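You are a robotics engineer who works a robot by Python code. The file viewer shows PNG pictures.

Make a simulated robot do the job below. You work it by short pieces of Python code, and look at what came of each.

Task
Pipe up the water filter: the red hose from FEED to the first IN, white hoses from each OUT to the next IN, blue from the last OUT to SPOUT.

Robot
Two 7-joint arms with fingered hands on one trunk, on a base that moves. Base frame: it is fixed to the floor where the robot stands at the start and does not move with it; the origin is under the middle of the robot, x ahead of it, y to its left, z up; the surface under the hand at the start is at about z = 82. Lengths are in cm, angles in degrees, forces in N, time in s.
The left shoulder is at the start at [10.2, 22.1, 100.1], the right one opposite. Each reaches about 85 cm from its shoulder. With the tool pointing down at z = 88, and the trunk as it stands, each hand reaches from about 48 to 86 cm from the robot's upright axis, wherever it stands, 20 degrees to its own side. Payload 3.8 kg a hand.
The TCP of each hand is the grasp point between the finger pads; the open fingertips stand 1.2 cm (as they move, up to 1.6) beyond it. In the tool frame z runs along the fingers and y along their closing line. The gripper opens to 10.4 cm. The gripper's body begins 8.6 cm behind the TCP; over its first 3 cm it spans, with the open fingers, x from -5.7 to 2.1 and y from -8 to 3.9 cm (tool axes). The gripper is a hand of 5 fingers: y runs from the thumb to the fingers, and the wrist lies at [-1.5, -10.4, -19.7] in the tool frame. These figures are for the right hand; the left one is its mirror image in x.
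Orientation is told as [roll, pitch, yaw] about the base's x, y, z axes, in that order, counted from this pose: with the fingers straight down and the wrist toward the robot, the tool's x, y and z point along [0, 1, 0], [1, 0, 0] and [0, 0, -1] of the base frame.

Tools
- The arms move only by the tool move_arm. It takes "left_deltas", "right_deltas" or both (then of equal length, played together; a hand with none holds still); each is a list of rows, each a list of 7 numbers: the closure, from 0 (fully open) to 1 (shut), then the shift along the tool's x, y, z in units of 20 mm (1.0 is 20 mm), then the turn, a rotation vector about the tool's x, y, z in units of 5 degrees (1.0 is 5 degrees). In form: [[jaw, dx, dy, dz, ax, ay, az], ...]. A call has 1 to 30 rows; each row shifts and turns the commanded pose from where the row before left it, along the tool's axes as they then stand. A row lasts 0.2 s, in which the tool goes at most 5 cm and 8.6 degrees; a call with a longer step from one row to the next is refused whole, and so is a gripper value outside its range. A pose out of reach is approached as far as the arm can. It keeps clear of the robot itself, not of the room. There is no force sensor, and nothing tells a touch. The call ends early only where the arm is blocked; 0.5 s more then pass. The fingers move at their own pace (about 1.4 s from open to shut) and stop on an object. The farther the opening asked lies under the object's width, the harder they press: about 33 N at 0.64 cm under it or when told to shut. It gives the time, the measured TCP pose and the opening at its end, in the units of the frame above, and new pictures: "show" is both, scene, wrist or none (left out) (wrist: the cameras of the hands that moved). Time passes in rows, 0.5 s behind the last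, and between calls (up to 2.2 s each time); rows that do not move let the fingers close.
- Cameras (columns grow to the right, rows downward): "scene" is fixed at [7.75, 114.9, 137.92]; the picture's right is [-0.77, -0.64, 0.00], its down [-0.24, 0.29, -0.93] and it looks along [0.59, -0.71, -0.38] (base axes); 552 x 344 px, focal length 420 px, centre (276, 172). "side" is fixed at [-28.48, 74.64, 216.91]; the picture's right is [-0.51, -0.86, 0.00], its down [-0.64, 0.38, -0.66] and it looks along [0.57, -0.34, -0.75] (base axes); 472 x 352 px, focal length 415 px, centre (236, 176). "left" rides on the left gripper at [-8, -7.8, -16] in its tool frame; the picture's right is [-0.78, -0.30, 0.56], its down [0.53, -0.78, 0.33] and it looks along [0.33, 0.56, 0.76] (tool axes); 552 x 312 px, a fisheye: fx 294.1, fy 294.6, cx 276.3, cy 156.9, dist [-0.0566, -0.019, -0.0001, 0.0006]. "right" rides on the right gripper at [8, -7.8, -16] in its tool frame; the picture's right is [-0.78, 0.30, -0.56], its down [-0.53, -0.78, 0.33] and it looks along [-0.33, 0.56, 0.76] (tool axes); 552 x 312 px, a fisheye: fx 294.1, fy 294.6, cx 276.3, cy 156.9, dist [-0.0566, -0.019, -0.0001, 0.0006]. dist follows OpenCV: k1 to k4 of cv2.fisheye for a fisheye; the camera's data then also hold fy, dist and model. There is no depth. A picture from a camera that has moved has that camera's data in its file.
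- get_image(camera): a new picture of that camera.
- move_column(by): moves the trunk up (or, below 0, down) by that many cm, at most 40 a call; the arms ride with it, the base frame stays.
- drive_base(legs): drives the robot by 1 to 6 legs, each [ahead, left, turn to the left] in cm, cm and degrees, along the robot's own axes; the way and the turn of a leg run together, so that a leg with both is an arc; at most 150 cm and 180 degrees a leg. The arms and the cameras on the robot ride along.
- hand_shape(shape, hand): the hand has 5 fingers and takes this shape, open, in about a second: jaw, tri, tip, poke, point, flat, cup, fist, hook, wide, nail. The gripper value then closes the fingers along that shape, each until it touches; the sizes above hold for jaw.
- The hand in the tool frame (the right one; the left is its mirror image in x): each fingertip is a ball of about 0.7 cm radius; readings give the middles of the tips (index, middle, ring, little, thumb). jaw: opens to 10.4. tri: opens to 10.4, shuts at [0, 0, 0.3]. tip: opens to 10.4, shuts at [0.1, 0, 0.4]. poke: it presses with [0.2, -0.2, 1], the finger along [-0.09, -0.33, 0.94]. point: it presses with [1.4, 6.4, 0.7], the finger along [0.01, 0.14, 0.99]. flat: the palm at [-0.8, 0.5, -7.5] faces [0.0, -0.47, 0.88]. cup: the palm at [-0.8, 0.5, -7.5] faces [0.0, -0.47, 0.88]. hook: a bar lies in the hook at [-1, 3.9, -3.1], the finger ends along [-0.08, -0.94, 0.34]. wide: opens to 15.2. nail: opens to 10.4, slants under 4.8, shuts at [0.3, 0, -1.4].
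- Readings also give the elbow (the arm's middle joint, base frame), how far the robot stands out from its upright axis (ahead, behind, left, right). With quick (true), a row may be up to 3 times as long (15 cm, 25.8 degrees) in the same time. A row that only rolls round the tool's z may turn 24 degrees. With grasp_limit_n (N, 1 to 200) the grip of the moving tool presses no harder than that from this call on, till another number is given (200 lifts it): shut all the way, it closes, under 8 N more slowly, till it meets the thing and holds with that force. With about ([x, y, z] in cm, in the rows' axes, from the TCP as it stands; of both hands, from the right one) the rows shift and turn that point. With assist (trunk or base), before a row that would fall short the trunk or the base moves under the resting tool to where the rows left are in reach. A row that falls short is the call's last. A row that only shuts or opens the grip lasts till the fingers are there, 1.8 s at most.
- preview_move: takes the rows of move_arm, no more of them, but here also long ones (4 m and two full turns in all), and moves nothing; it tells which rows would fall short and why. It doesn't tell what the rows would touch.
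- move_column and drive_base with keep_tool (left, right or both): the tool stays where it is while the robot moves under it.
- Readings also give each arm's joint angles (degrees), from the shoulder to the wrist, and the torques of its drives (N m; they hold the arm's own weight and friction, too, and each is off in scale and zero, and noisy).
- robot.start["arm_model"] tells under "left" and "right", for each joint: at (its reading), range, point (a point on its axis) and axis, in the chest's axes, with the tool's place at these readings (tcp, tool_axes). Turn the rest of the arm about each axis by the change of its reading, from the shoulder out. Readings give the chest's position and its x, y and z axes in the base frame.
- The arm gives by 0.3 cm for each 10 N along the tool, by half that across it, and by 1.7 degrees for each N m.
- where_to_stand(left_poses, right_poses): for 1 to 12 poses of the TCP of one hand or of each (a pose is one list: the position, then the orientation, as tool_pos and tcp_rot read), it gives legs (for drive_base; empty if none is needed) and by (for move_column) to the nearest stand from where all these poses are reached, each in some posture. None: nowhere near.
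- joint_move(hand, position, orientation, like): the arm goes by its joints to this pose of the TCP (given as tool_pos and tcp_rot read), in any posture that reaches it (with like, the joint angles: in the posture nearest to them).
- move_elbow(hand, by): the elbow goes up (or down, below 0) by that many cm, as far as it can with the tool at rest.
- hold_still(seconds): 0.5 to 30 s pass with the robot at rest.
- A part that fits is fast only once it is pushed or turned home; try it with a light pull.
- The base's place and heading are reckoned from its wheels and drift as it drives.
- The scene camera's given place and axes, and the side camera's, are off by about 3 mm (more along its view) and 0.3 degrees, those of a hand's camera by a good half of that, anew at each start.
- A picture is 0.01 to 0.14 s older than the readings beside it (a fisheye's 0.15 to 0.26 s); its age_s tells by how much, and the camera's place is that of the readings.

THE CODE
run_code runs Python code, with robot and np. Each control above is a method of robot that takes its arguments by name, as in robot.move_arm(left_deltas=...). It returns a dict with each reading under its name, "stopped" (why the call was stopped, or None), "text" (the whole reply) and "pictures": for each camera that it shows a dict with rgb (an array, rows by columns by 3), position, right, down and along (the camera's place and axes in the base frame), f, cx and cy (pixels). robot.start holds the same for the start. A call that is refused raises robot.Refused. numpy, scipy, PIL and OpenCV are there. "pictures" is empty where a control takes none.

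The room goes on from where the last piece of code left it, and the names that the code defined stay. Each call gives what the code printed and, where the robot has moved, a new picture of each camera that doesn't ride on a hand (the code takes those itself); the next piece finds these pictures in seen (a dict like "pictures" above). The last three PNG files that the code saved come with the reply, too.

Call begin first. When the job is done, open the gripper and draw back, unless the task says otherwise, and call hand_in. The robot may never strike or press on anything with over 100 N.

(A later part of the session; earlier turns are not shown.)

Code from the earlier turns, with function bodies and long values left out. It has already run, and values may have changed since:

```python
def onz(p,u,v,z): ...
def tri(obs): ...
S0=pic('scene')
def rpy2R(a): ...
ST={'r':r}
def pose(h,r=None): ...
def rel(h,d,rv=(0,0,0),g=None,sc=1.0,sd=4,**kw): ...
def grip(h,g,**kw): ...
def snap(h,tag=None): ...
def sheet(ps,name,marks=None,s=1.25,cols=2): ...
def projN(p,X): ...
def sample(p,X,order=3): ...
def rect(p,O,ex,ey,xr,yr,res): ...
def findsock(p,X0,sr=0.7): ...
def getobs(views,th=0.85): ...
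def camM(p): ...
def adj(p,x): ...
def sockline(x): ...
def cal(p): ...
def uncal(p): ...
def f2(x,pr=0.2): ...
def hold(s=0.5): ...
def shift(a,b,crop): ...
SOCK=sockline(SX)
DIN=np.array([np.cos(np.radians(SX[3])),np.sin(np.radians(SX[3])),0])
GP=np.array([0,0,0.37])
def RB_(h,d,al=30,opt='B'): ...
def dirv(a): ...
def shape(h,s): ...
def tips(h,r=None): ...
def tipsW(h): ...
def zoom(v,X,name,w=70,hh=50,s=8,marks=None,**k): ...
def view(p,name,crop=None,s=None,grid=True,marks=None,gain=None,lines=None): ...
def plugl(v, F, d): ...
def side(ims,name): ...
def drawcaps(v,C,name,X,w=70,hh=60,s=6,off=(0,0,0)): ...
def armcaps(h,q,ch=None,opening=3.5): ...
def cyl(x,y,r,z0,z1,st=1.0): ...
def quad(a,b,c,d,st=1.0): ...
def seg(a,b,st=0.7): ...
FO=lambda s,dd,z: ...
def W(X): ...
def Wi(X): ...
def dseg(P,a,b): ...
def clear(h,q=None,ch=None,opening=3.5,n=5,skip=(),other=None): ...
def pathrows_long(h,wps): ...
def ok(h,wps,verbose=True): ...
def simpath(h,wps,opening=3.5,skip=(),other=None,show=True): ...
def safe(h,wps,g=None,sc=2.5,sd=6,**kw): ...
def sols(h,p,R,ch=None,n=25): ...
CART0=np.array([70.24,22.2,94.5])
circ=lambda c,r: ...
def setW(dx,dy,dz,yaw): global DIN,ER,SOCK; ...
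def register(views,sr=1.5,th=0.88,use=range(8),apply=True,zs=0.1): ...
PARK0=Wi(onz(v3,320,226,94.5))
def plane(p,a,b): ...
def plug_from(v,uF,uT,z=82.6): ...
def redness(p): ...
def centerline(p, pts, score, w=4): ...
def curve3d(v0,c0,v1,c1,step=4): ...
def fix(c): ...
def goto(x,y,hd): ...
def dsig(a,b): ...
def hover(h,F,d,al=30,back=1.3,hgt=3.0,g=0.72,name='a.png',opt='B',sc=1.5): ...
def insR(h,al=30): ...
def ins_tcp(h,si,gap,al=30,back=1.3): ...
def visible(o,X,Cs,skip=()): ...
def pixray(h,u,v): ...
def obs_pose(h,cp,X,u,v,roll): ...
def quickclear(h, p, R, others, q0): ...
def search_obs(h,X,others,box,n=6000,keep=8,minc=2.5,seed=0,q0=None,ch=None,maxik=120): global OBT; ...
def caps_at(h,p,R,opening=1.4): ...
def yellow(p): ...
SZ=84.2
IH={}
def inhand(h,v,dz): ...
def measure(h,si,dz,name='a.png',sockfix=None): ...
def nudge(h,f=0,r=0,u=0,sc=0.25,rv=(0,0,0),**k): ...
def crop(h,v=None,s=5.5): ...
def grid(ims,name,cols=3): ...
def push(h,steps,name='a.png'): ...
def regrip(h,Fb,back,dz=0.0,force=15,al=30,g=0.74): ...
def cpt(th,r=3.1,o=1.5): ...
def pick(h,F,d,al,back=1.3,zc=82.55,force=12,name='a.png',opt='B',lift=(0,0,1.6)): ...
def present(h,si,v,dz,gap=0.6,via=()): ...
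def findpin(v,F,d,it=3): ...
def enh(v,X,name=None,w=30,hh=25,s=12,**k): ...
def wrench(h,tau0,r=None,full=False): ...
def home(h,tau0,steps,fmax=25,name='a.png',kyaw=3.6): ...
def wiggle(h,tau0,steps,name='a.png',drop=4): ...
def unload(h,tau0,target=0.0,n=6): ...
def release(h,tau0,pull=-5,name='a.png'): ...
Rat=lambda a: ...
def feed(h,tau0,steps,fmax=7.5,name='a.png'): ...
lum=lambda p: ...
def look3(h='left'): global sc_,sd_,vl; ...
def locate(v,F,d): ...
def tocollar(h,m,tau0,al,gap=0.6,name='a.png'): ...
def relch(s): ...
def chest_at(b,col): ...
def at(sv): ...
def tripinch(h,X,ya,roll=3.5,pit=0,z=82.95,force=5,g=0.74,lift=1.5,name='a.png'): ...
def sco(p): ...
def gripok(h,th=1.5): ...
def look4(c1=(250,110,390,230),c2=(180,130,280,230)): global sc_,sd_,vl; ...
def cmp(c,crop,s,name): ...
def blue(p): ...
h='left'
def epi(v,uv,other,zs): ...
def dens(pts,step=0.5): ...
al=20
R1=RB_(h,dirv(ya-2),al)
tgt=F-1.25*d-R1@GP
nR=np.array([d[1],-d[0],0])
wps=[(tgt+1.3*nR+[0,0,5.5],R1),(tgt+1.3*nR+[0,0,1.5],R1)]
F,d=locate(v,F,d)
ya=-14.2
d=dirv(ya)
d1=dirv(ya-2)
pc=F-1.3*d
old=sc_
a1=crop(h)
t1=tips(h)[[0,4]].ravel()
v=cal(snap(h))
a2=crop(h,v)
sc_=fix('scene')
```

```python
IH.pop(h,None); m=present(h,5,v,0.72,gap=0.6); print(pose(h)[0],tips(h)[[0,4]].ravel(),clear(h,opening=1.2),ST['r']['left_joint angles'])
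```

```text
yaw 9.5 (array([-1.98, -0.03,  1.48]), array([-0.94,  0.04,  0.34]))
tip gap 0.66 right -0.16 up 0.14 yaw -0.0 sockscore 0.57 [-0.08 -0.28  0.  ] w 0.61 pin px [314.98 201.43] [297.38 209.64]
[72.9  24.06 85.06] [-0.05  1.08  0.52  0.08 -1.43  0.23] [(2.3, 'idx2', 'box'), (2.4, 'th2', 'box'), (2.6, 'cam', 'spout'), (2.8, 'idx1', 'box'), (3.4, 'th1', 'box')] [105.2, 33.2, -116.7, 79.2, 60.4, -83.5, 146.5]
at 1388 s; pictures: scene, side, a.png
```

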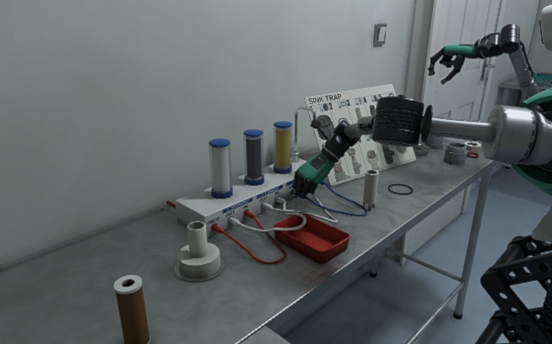

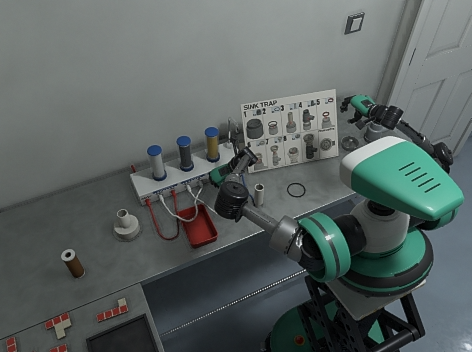

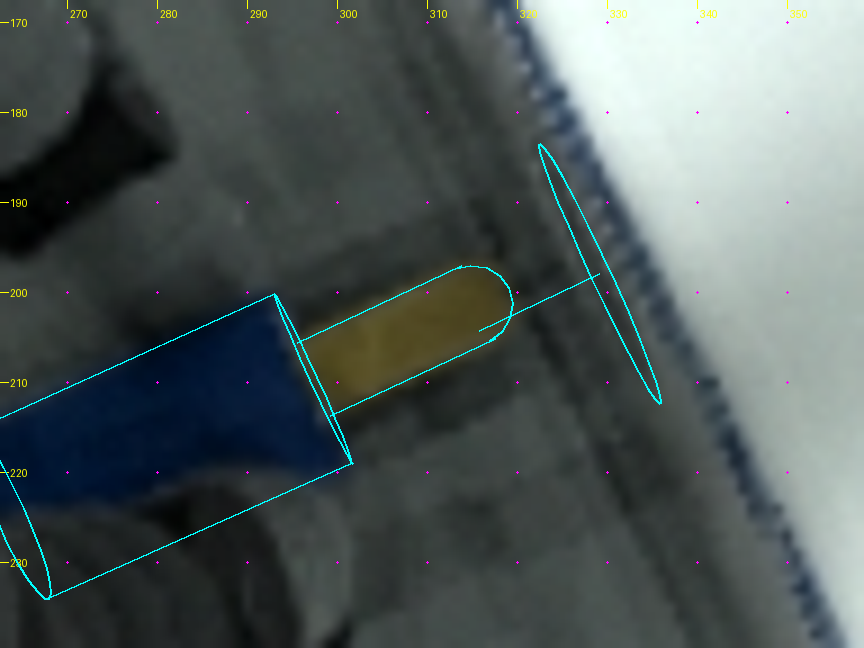

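```python
nudge(h,-2.5,0,0,sc=0.5); m2=measure(h,5,0.72); print(m2['S'],pose(h)[0],clear(h,opening=1.2))
```

```text
tip gap 3.08 right -0.24 up 0.08 yaw -0.4 sockscore 0.88 [ 0.05 -0.09  0.  ] w 0.62 pin px [314.99 201.88] [297.31 209.79]
[76.14 23.82 84.2 ] [70.37 24.39 85.  ] [(4.5, 'cam', 'spout'), (4.8, 'curl', 'table'), (4.8, 'idx2', 'box'), (4.8, 'th2', 'box'), (5.3, 'idx1', 'box')]
at 1390 s; pictures: scene, side, a.png
```

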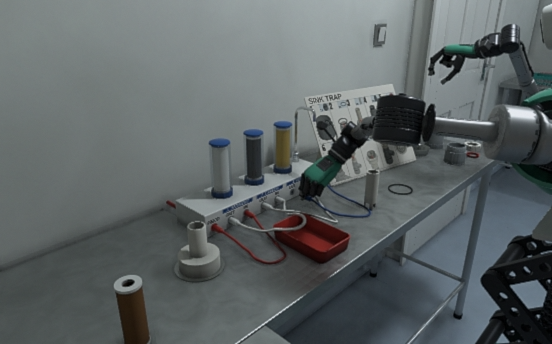

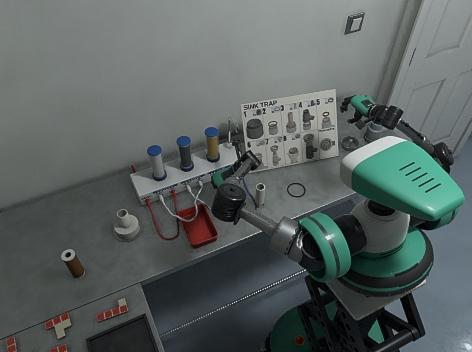

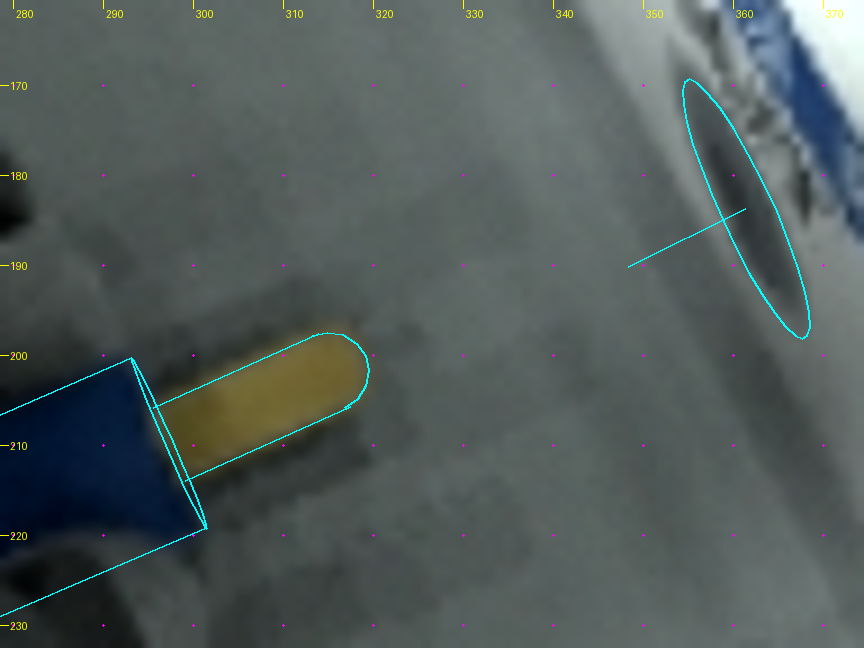

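```python
old=sc_; sc_=fix('scene'); side([view(old,None,(330,160,400,225),10,gain=1),view(sc_,None,(330,160,400,225),10,gain=1)],'a.png'); cmp('side',(235,170,285,220),14,'b.png')
```

```text
at 1390 s; pictures: a.png, b.png
```

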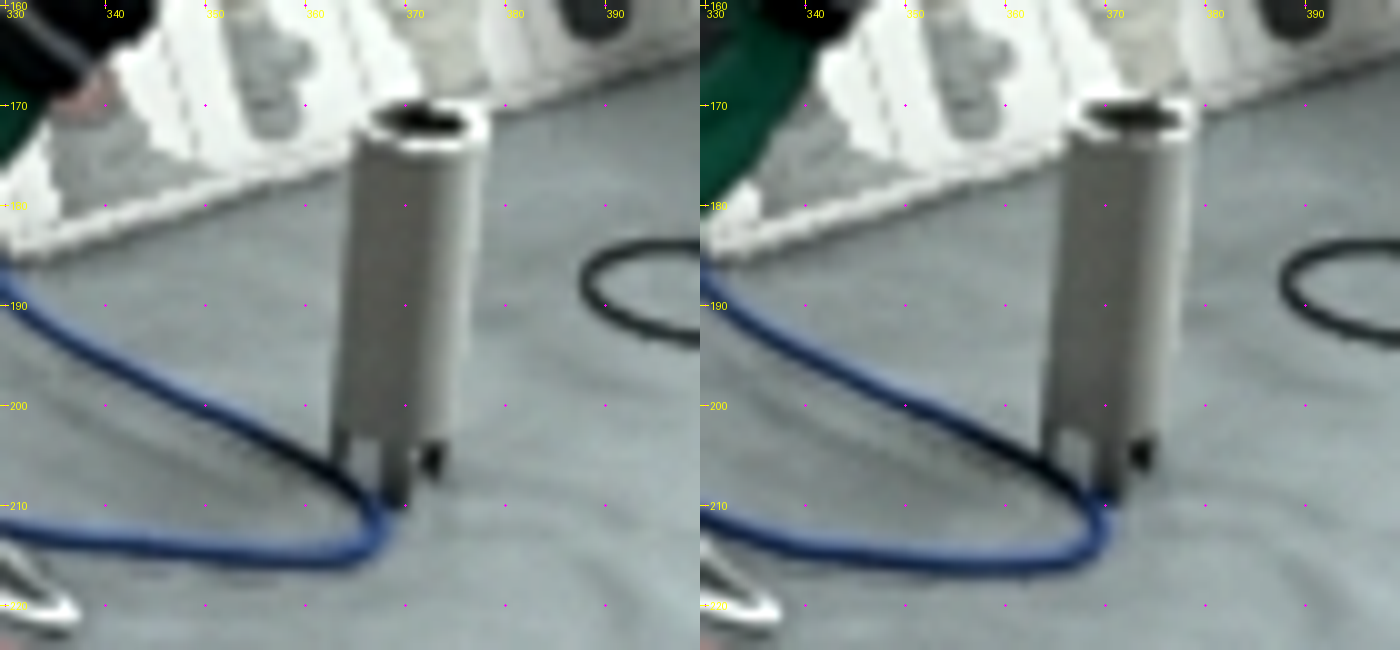

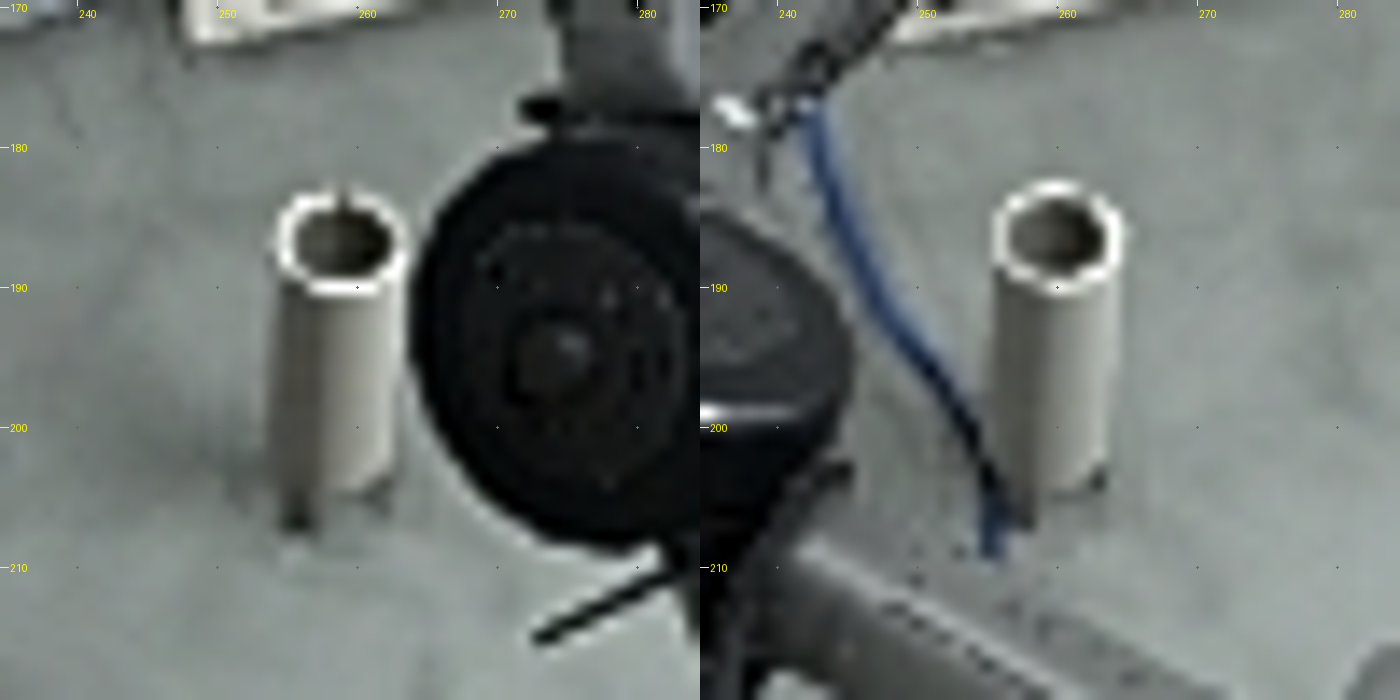

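```python
Sfix=np.array([76.13,23.87,SZ]); nudge(h,2.45,0.15,0,sc=0.5); m=measure(h,5,0.72,sockfix=Sfix); print(pose(h)[0],tips(h)[[0,4]].ravel())
```

```text
tip gap 0.71 right 0.29 up 0.10 yaw -2.2 sockscore 0.68 [ 0.05 -0.04  0.  ] w 0.62 pin px [314.78 202.77] [296.68 210.29]
[72.8  24.03 85.02] [-0.05  1.08  0.52  0.18 -1.37  0.3 ]
at 1392 s; pictures: scene, side, a.png
```

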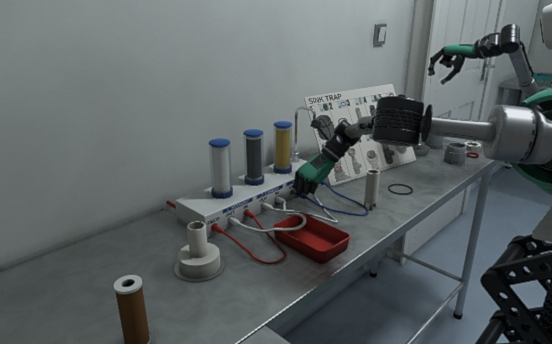

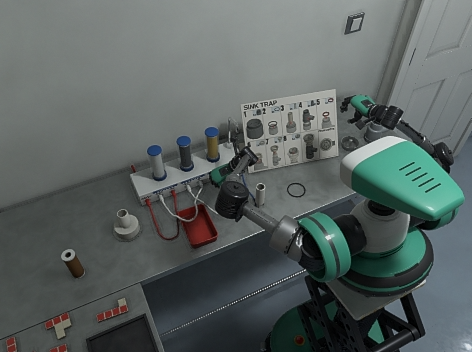

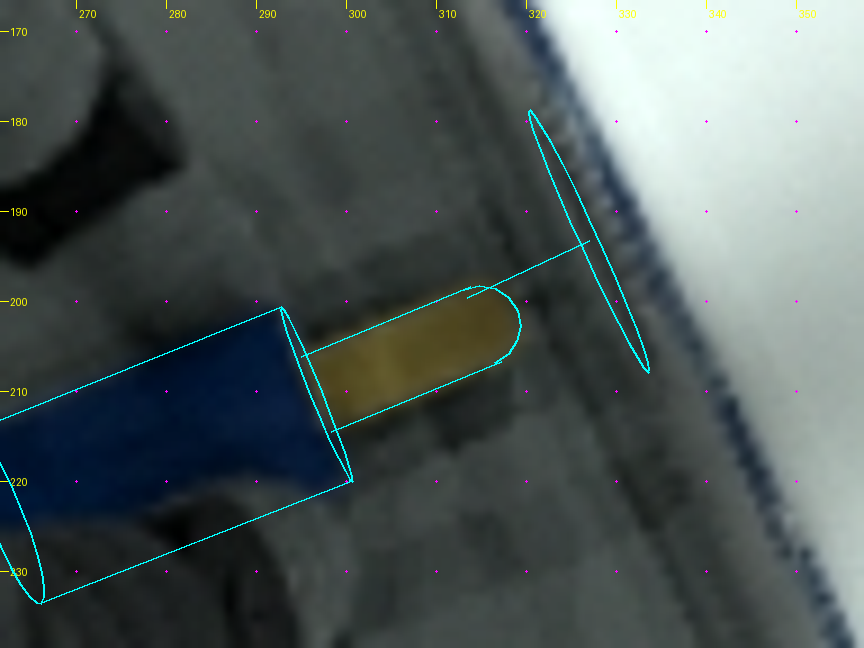

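```python
def ovl(v,sis,off=np.zeros(3)):
    L=[]
    for si in sis:
        S=np.r_[SOCK[si][:2],SZ]+off; L+=plugl(v,S,DIN)
    return L
v=m['v']; v2=m2['v']
ims=[]
for vv_ in (v2,v):
    for si in (4,6):
        S=np.r_[SOCK[si][:2],SZ]; ims.append(zoom(vv_,S-1.5*DIN,None,36,27,9,lines=ovl(vv_,[si]),gain=1))
grid(ims,'a.png',cols=2)
enh(v,Sfix,'b.png')
```

```text
at 1392 s; pictures: a.png, b.png
```

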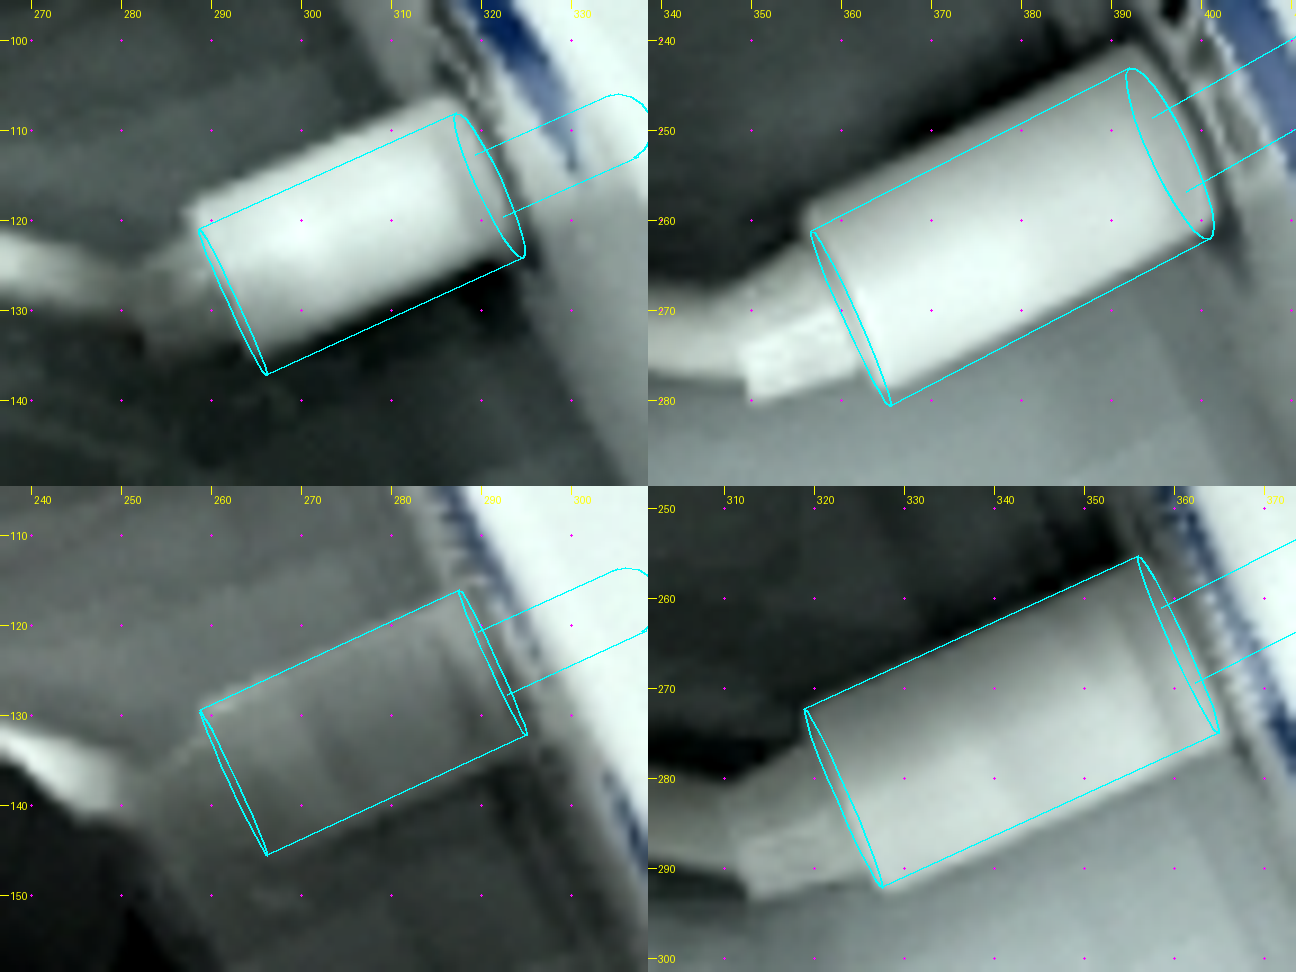

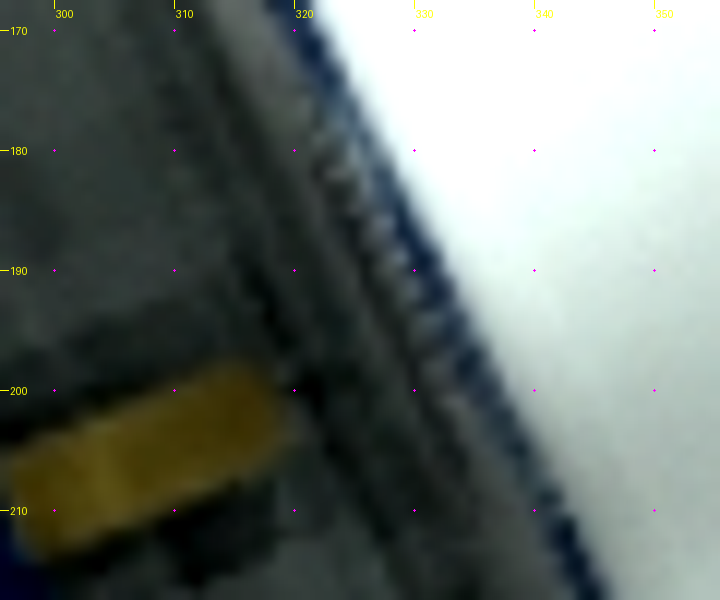

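```python
tau0=np.array(ST['r'][h+'_joint torques'])
feed(h,tau0,[(0.4,-0.08,-0.08),0.3,0.3,0.3,0.25,0.2,0.2,0.15],fmax=5.5)
```

```text
(0.4, -0.08, -0.08) moved 0.39 z 84.93 right -29.95 F [0. 0. 0.] w 0.47 [-0.05  1.08  0.52  0.17 -1.33  0.38]
0.3 moved 0.68 z 84.95 right -29.91 F [ 0.3 -0.3 -0.4] w 0.47 [-0.05  1.08  0.52  0.17 -1.33  0.38]
0.3 moved 0.96 z 84.80 right -29.94 F [ 0.3 -0.1 -0.4] w 0.53 [-0.05  1.08  0.52  0.2  -1.39  0.5 ]
0.3 moved 1.19 z 85.01 right -29.97 F [ 2.2  0.4 -0.5] w 0.53 [-0.05  1.08  0.52  0.23 -1.28  0.22]
0.25 moved 1.46 z 84.99 right -29.91 F [ 5.   0.5 -1. ] w 0.36 [-0.05  1.08  0.52  0.19 -1.21  0.24]
0.2 moved 1.55 z 85.02 right -29.95 F [ 5.   0.4 -1.2] w 0.41 [-0.05  1.08  0.52  0.17 -1.15  0.31]
0.2 moved 1.80 z 84.94 right -29.95 F [ 6.8  0.1 -1.2] w 0.48 [-0.05  1.08  0.52  0.16 -1.14  0.31]
at 1400 s; pictures: scene, side, a.png
```

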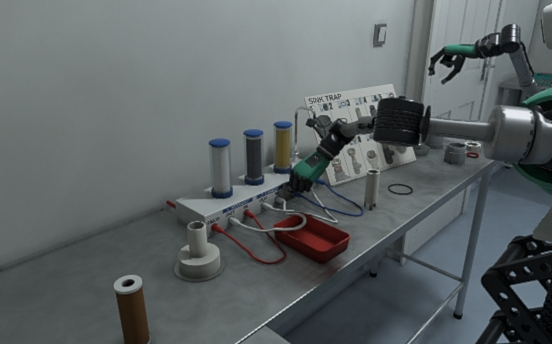

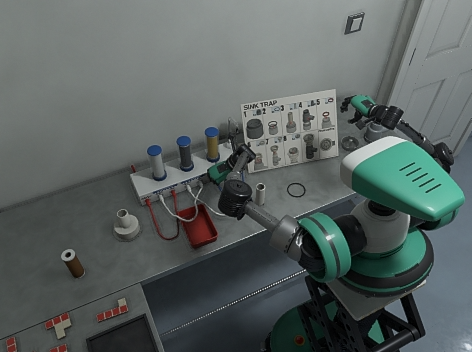

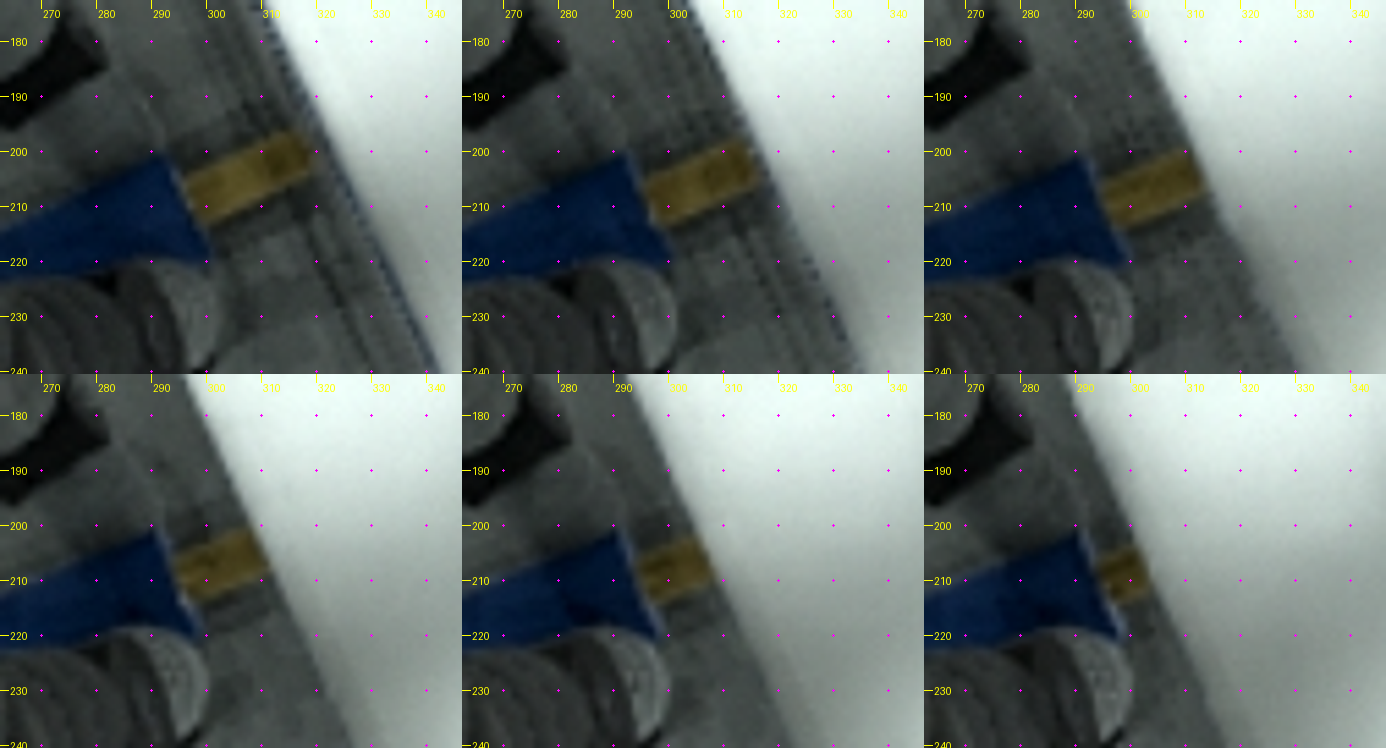

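```python
al=24; m['S']=np.array([76.13,23.8,SZ]); v=tocollar(h,m,tau0,al,gap=0.62); print(tips(h)[[0,4]].ravel(),pose(h)[0])
```

```text
[1.5  0.53 0.33]
[72.27 24.11 84.49] q [ 104.   34. -117.   83.   57.  -84.  154.] err 0.0 [(2.8, 'th2', 'box'), (2.9, 'idx2', 'box'), (3.7, 'curl', 'table')]
[ 0.03 -0.    0.03]
[-0.07  2.    0.45 -0.01 -2.01  0.25] [72.3  24.11 84.52]
at 1406 s; pictures: scene, side, a.png
```

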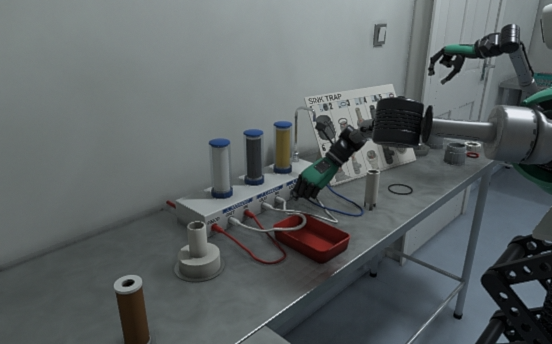

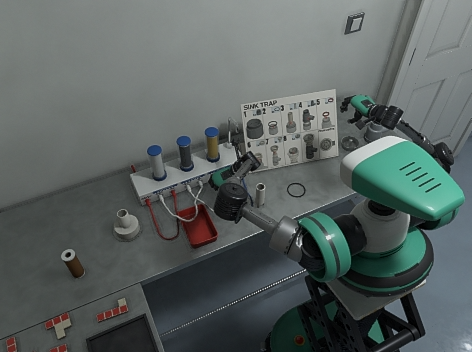

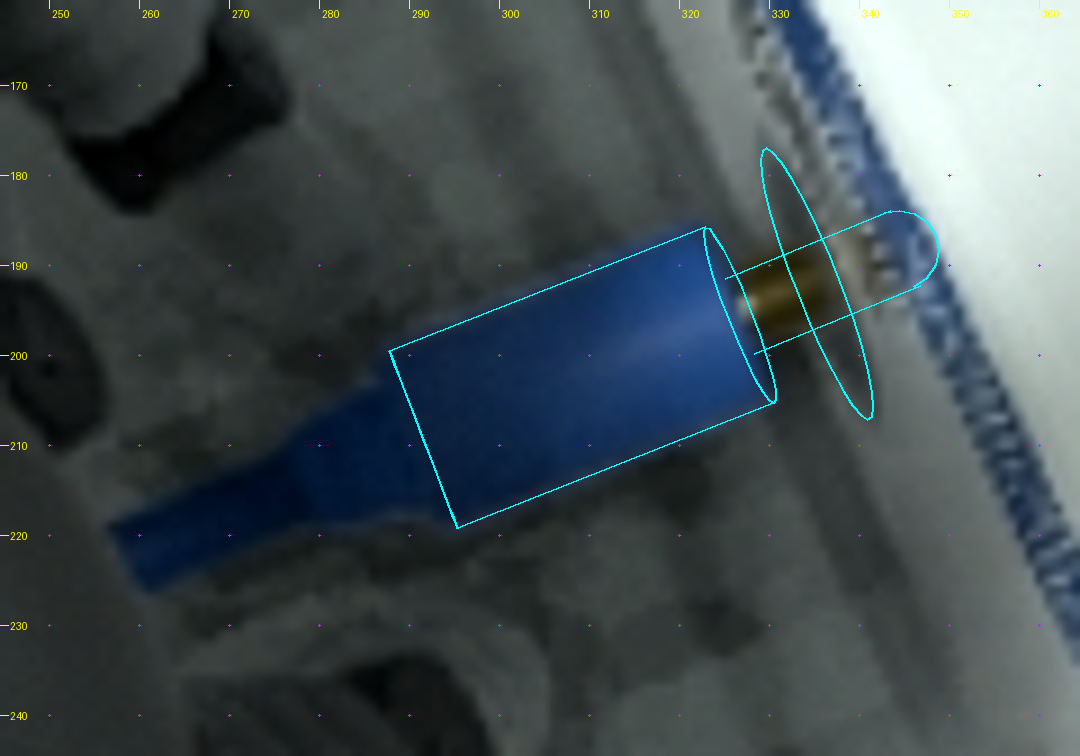

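```python
nudge(h,0.0,0.2,0.1); hold(); i0=crop(h); i0.save('b.png'); tau0=np.array(ST['r'][h+'_joint torques'])
grip(h,1.0,grasp_limit_n=18); hold(); print(wrench(h,tau0),tips(h)[[0,4]].ravel())
tot=home(h,tau0,[0.25]*7,fmax=20)
```

```text
[2.06 2.11 0.48] [-0.21  1.01  0.4  -0.04 -0.76  0.23]
cmd [0.25 0.   0.   0.  ] moved 0.08 z 84.37 right -29.82 F [5.3 2.1 0.3] yaw [-23.9, -0.2, 84.6] w 0.67 [-0.21  1.01  0.4  -0.04 -0.76  0.23]
cmd [0.5 0.  0.  0. ] moved 0.13 z 84.38 right -29.89 F [8.5 2.  0.7] yaw [-23.8, -0.1, 83.9] w 0.67 [-0.21  1.01  0.4  -0.04 -0.76  0.23]
cmd [0.75 0.   0.   0.  ] moved 0.43 z 84.54 right -29.80 F [10.3  2.7  0.3] yaw [-23.9, 0.0, 82.7] w 0.67 [-0.06  1.04  0.4   0.11 -0.74  0.19]
cmd [1. 0. 0. 0.] moved 0.57 z 84.47 right -29.81 F [9.8 2.9 0.9] yaw [-23.7, 0.1, 82.2] w 0.67 [-0.06  1.04  0.4   0.11 -0.74  0.19]
cmd [1.25 0.   0.   0.  ] moved 0.61 z 84.43 right -29.81 F [14.3  3.   0.3] yaw [-24.1, -0.1, 81.1] w 0.67 [-0.06  1.04  0.4   0.11 -0.74  0.19]
cmd [1.5 0.  0.  0. ] moved 0.76 z 84.57 right -29.90 F [19.3  2.   0.5] yaw [-23.6, -0.1, 80.6] w 0.67 [-0.06  1.04  0.4   0.11 -0.74  0.19]
cmd [1.75 0.   0.   0.  ] moved 0.77 z 84.56 right -29.91 F [24.7  3.1  0.1] yaw [-23.5, -0.2, 79.4] w 0.67 [-0.06  1.04  0.4   0.11 -0.74  0.19]
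at 1418 s; pictures: scene, side, b.png, a.png
```

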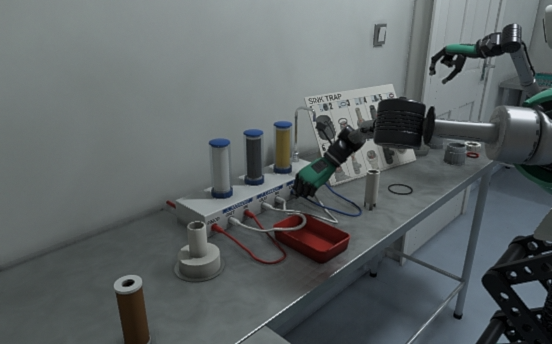

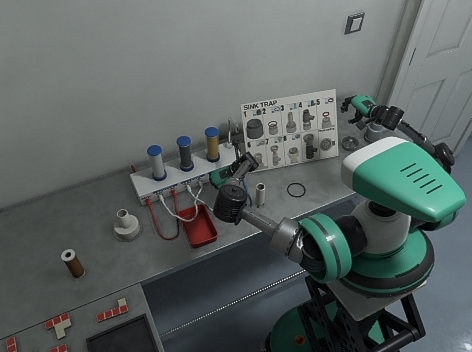

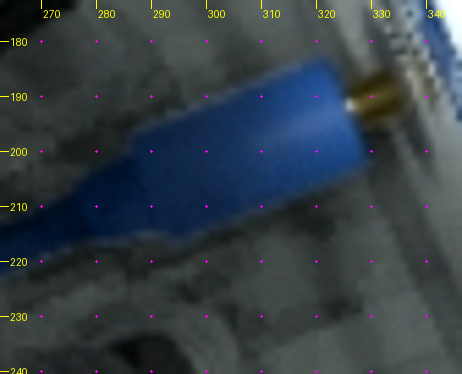

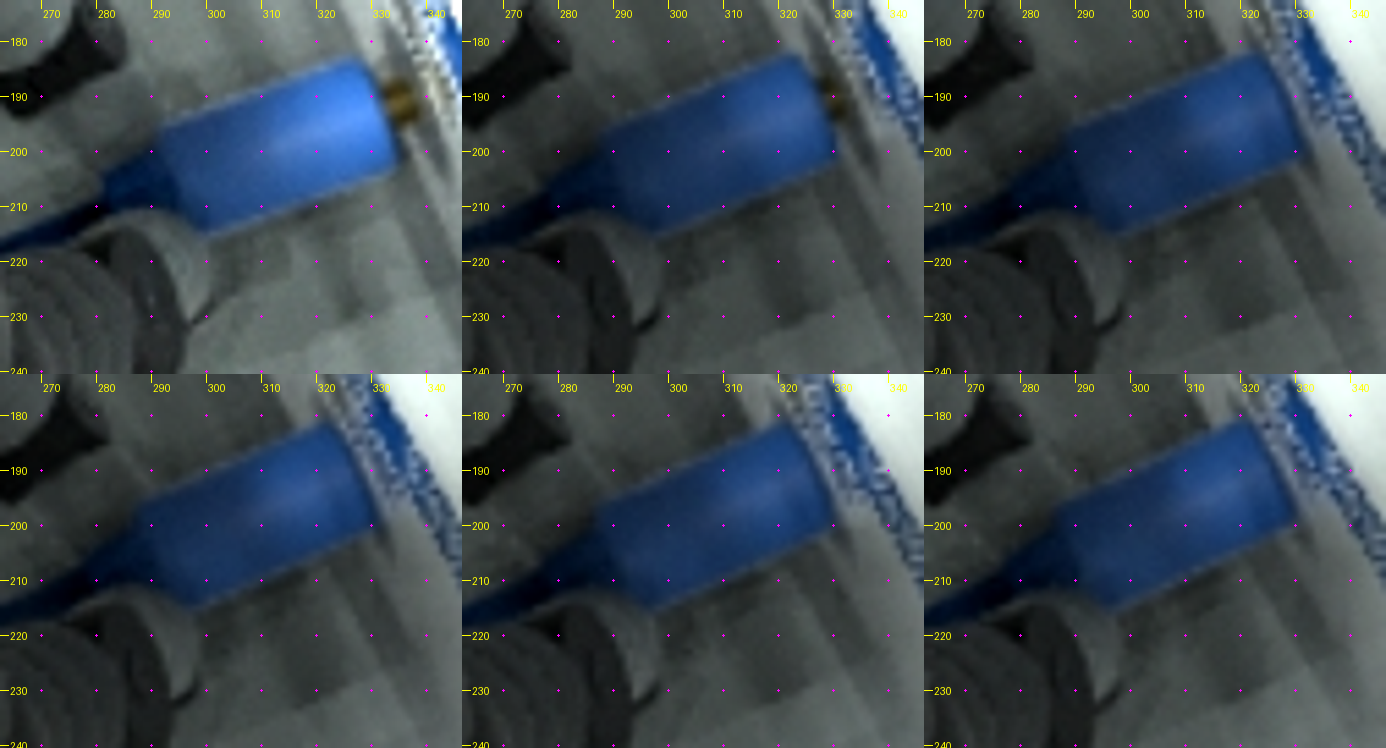

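```python
release(h,tau0,pull=-4.5,name='b.png'); print(pose(h)[0],clear(h))
wps=[((70,25,93),None),((62,24,99),rpy2R((-20,-2,72)))]; simpath(h,wps,opening=2.8); safe(h,wps,sc=1.5,sd=4); hold()
vl=cal(snap(h)); sc_=fix('scene'); view(vl,'a.png',(200,70,500,312),4,gain=1); view(sc_,'c.png',(200,160,390,275),7,gain=1)
```

```text
F [0.4 0.2 1.2] along 70.38
F [-4.3  0.5  0.6] along 70.47
F [ 3.7 -0.6  1.2] along 70.41
[72.56 24.2  86.93] [(2.5, 'idx2', 'box'), (2.9, 'th2', 'box'), (3.6, 'idx1', 'box'), (4.9, 'cam', 'spout'), (4.9, 'curl', 'box')]
[70. 25. 93.] q [ 115.   44. -116.   97.   58.  -88.  147.] err 0.0 [(4.0, 'idx2', 'box'), (4.3, 'th2', 'box'), (6.3, 'idx1', 'box'), (8.8, 'th2', 'hous')]
[62. 24. 99.] q [ 125.   53. -114.  116.   63.  -98.  142.] err 0.0 [(8.6, 'th2', 'tube'), (8.9, 'th1', 'tube'), (9.9, 'idx2', 'box'), (10.2, 'th2', 'box')]
at 1432 s; pictures: scene, side, b.png, a.png, c.png
```

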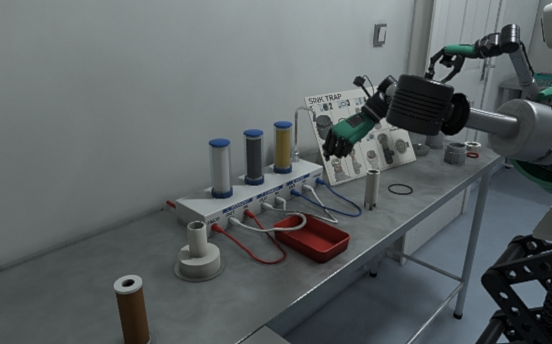

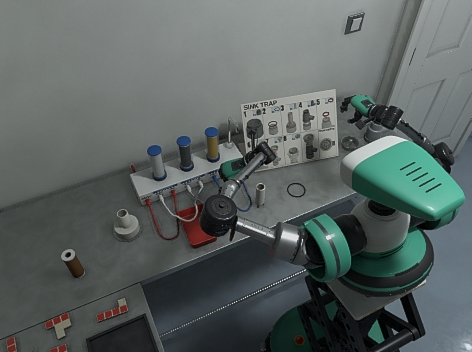

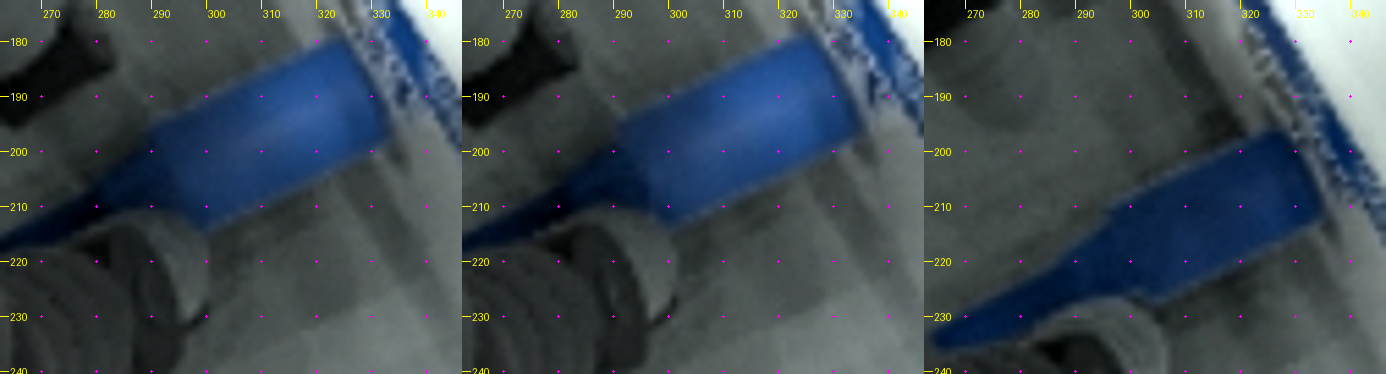

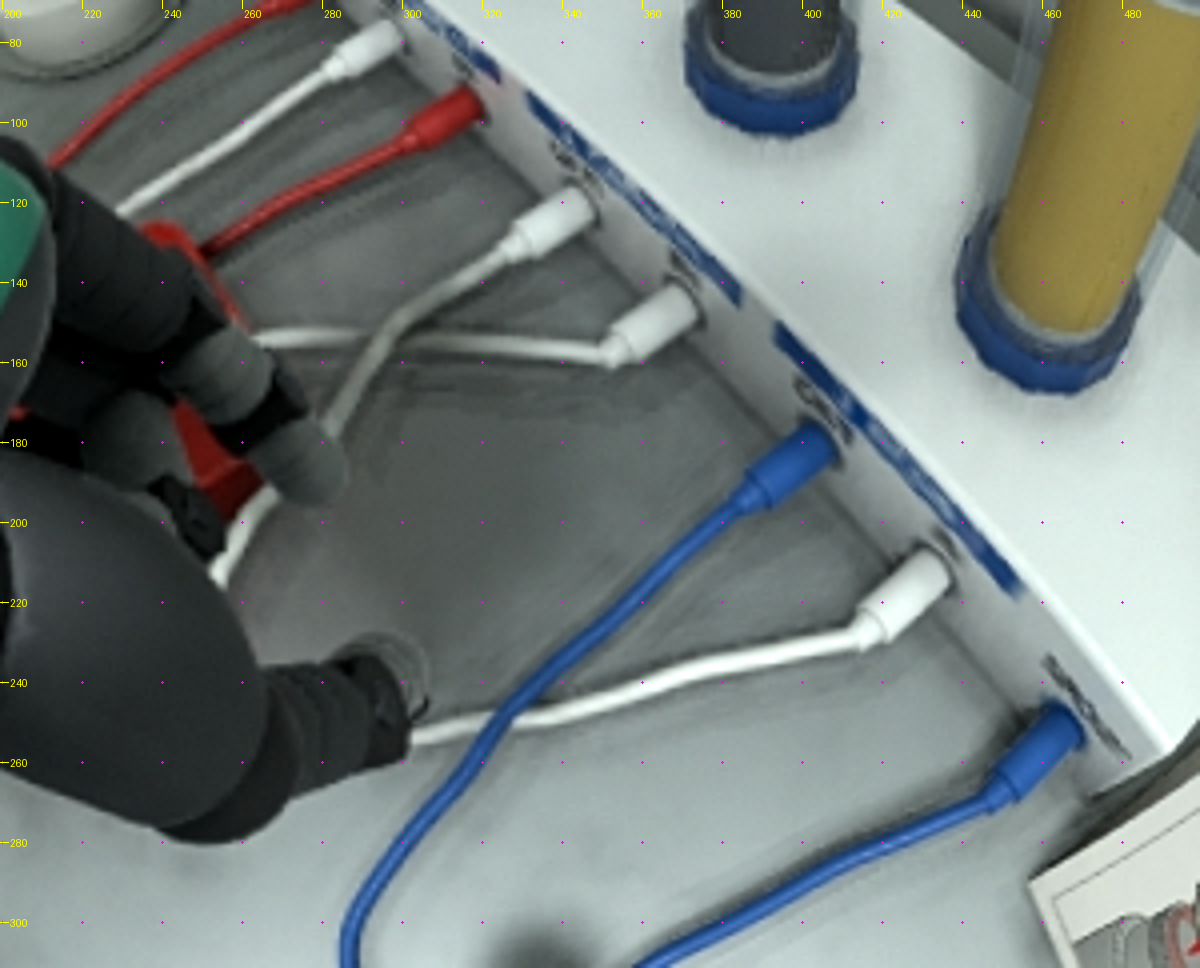

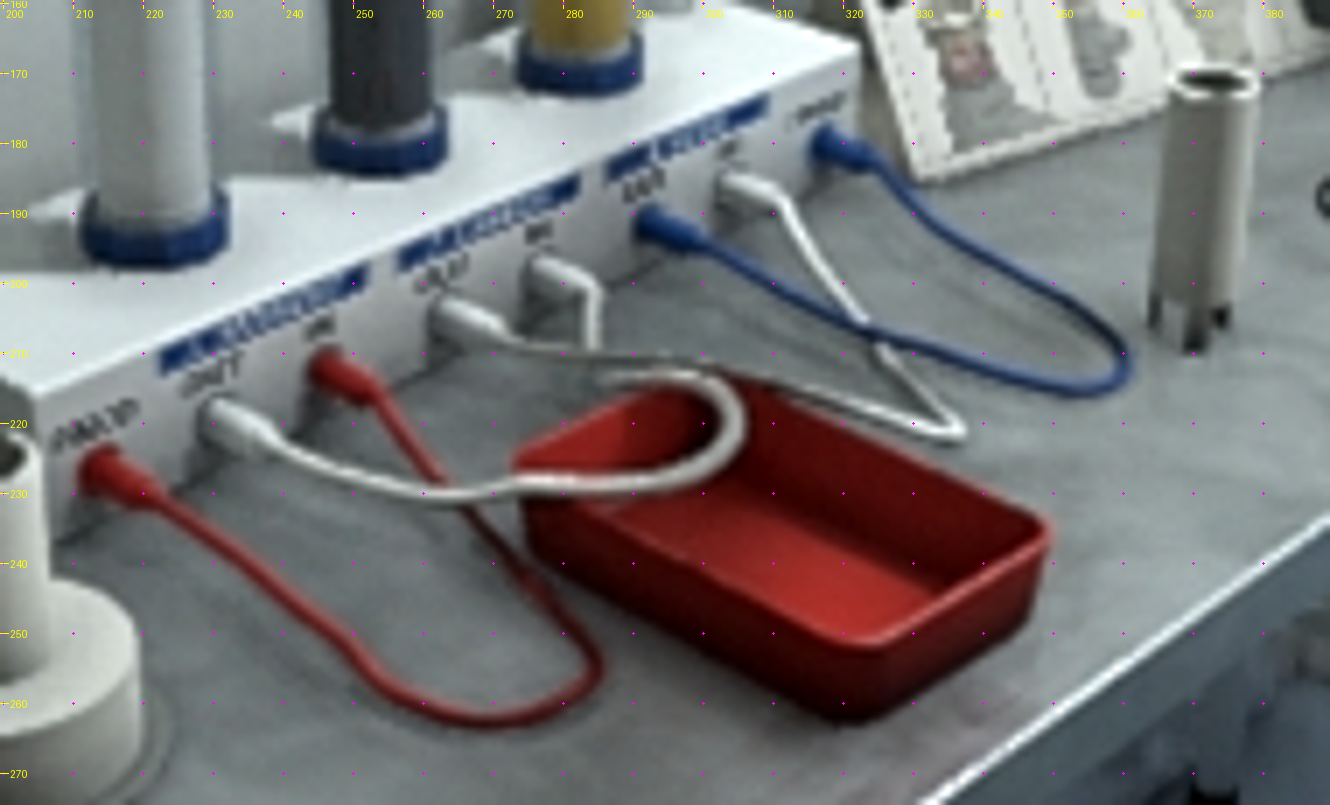

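```python
def match(vl,uvs,pts):
    D=dens(pts,0.2); out=[]
    for uv in uvs:
        best=min((tri([(vl,*uv),(sc_,*q)]) for q in D),key=lambda t:t[1][0]); out.append(best[0]); 
    return np.array(out)
BL=match(vl,[(383,196),(370,208),(355,222),(340,235),(327,248),(313,266),(298,283),(287,303)],[(298,194),(305,197.5),(312,201.5),(320,205.3),(328,208),(336,211),(346,214),(354,215.4),(359,213.5)]); print(BL.round(1))
WB=match(vl,[(413,229),(395,233),(375,237.5),(355,243.5),(335,248.5),(305,254)],[(310.5,188.5),(314,195),(319,202),(324,208.5),(329,214),(336,221)]); print(WB.round(1))
print('CART0',CART0, W(np.r_[CART0[:2],82]))
print('wA',[onz(vl,*uv,83.5).round(1) for uv in [(350,158),(325,156),(300,154)]]); print('wB',[onz(vl,*uv,84).round(1) for uv in [(310,142),(295,157),(283,176),(265,195),(254,214)]])
print('SP',[onz(vl,*uv,83.2).round(1) for uv in [(445,270),(420,281),(395,292),(365,309)]])
side([view(S0,None,(270,130,350,230),7,gain=1),view(sc_,None,(270,130,350,230),7,gain=1,marks=[W(np.r_[CART0[:2],82]),W(np.r_[CART0[:2],94.5])])],'a.png')
```

```text
[[72.6 24.2 84.1]
 [70.6 24.2 83.9]
 [68.2 24.3 83.5]
 [65.9 24.3 83.2]
 [63.8 24.2 83.1]
 [61.2 23.6 82.7]
 [58.6 23.1 82.5]
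 [56.1 22.  82.3]]
[[72.5 18.7 83.8]
 [70.7 20.  83.4]
 [68.7 21.3 83.1]
 [66.6 22.5 82.6]
 [64.5 23.7 82.3]
 [61.4 25.6 82.1]]
CART0 [70.24 22.2  94.5 ] [69.58 22.78 81.99]
wA [array([73.6, 31.1, 83.5]), array([71.4, 33.7, 83.5]), array([69.2, 36.3, 83.5])]
wB [array([71.2, 36.6, 84. ]), array([68.3, 36.1, 84. ]), array([65.4, 35. , 84. ]), array([62.1, 34.4, 84. ]), array([59.5, 33.2, 84. ])]
SP [array([72. , 12.1, 83.2]), array([69. , 13.5, 83.2]), array([66.2, 14.7, 83.2]), array([62.5, 15.5, 83.2])]
at 1432 s; pictures: a.png
```

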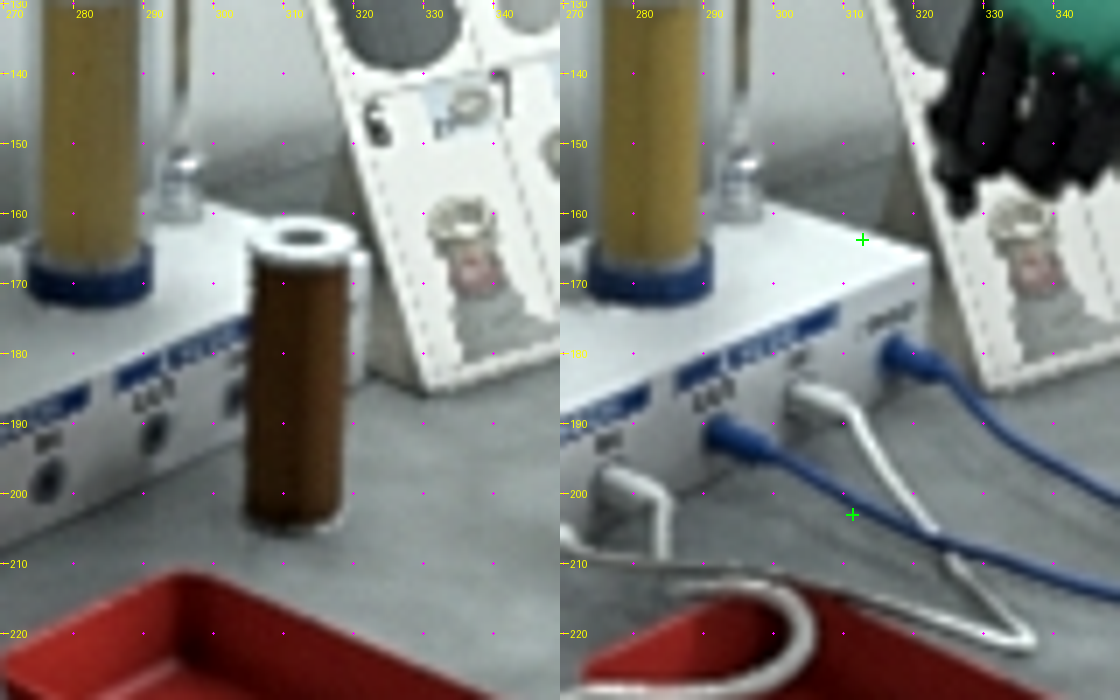

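```python
print(PARK0, W(np.r_[PARK0[:2],94.5]))
wps=[((62,26,106),rpy2R((-10,-4,55))),((64,36,110),rpy2R((0,-5,25)))]; simpath(h,wps,opening=2.8,other=armcaps('right',ST['r']['right_joint angles'])); safe(h,wps,sc=2,sd=5); print(ST['r']['text'])
```

```text
[62.77 86.26 94.51] [61.84 86.8  94.49]
[ 62.  26. 106.] q [ 132.   57. -110.  112.   68.  -97.  112.] err 0.0 [(11.4, 'th2', 'tube'), (13.0, 'th1', 'tube'), (15.0, 'idx2', 'tube'), (16.5, 'idx1', 'hous')]
[ 64.  36. 110.] q [ 137.   71. -109.  105.   69.  -83.   60.] err 0.0 [(15.0, 'idx2', 'hous'), (15.3, 'idx1', 'hous'), (17.0, 'curl', 'hous')]
clock: 1434.7
left_tool_pos: [63.93, 35.87, 110.16]
left_tcp_rot: [0.0, -5.2, 24.6]
left_width: 2.84
left_shape: tip
left_fingertips: [[0.0, 2.03, 0.41], [0.88, -0.44, -4.64], [2.44, -0.72, -5.51], [3.73, -0.87, -6.17], [-0.03, -1.99, 0.28]]
left_joint angles: [137.6, 71.4, -109.2, 105.2, 69.4, -82.8, 60.1]
left_joint torques: [9.8, -5.77, 8.17, -1.05, -0.6, 0.47, 0.02]
left_elbow: [25.15, 49.17, 120.03]
right_tool_pos: [53.33, -22.09, 115.15]
right_tcp_rot: [-0.2, -28.2, -4.8]
right_width: 2.92
right_shape: tri
right_fingertips: [[0.76, 2.24, 0.37], [-0.79, 2.18, 0.46], [-2.56, -0.8, -5.46], [-3.66, -0.89, -6.17], [-0.02, -2.43, 0.26]]
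right_joint angles: [64.5, 52.5, -21.1, 137.6, 42.1, -99.1, 48.0]
right_joint torques: [10.35, 3.0, 5.42, 0.33, -0.85, 0.85, -0.03]
right_elbow: [25.7, -44.68, 105.3]
left joints allow a turn about the tool's z of: [140.0, -110.0]
trunk travel left (down, up): [-21.3, 24.3]
robot x, y, heading: [6.71, 1.62, -3.9]
stands out: [59.1, 36.2, 55.9, 52.4]
chest position: [8.16, 1.55, 114.06]
chest axes: [[0.9855, -0.0696, -0.1548], [0.0705, 0.9975, -0.0001], [0.1544, -0.0108, 0.9879]]
at 1435 s; pictures: scene, side
```

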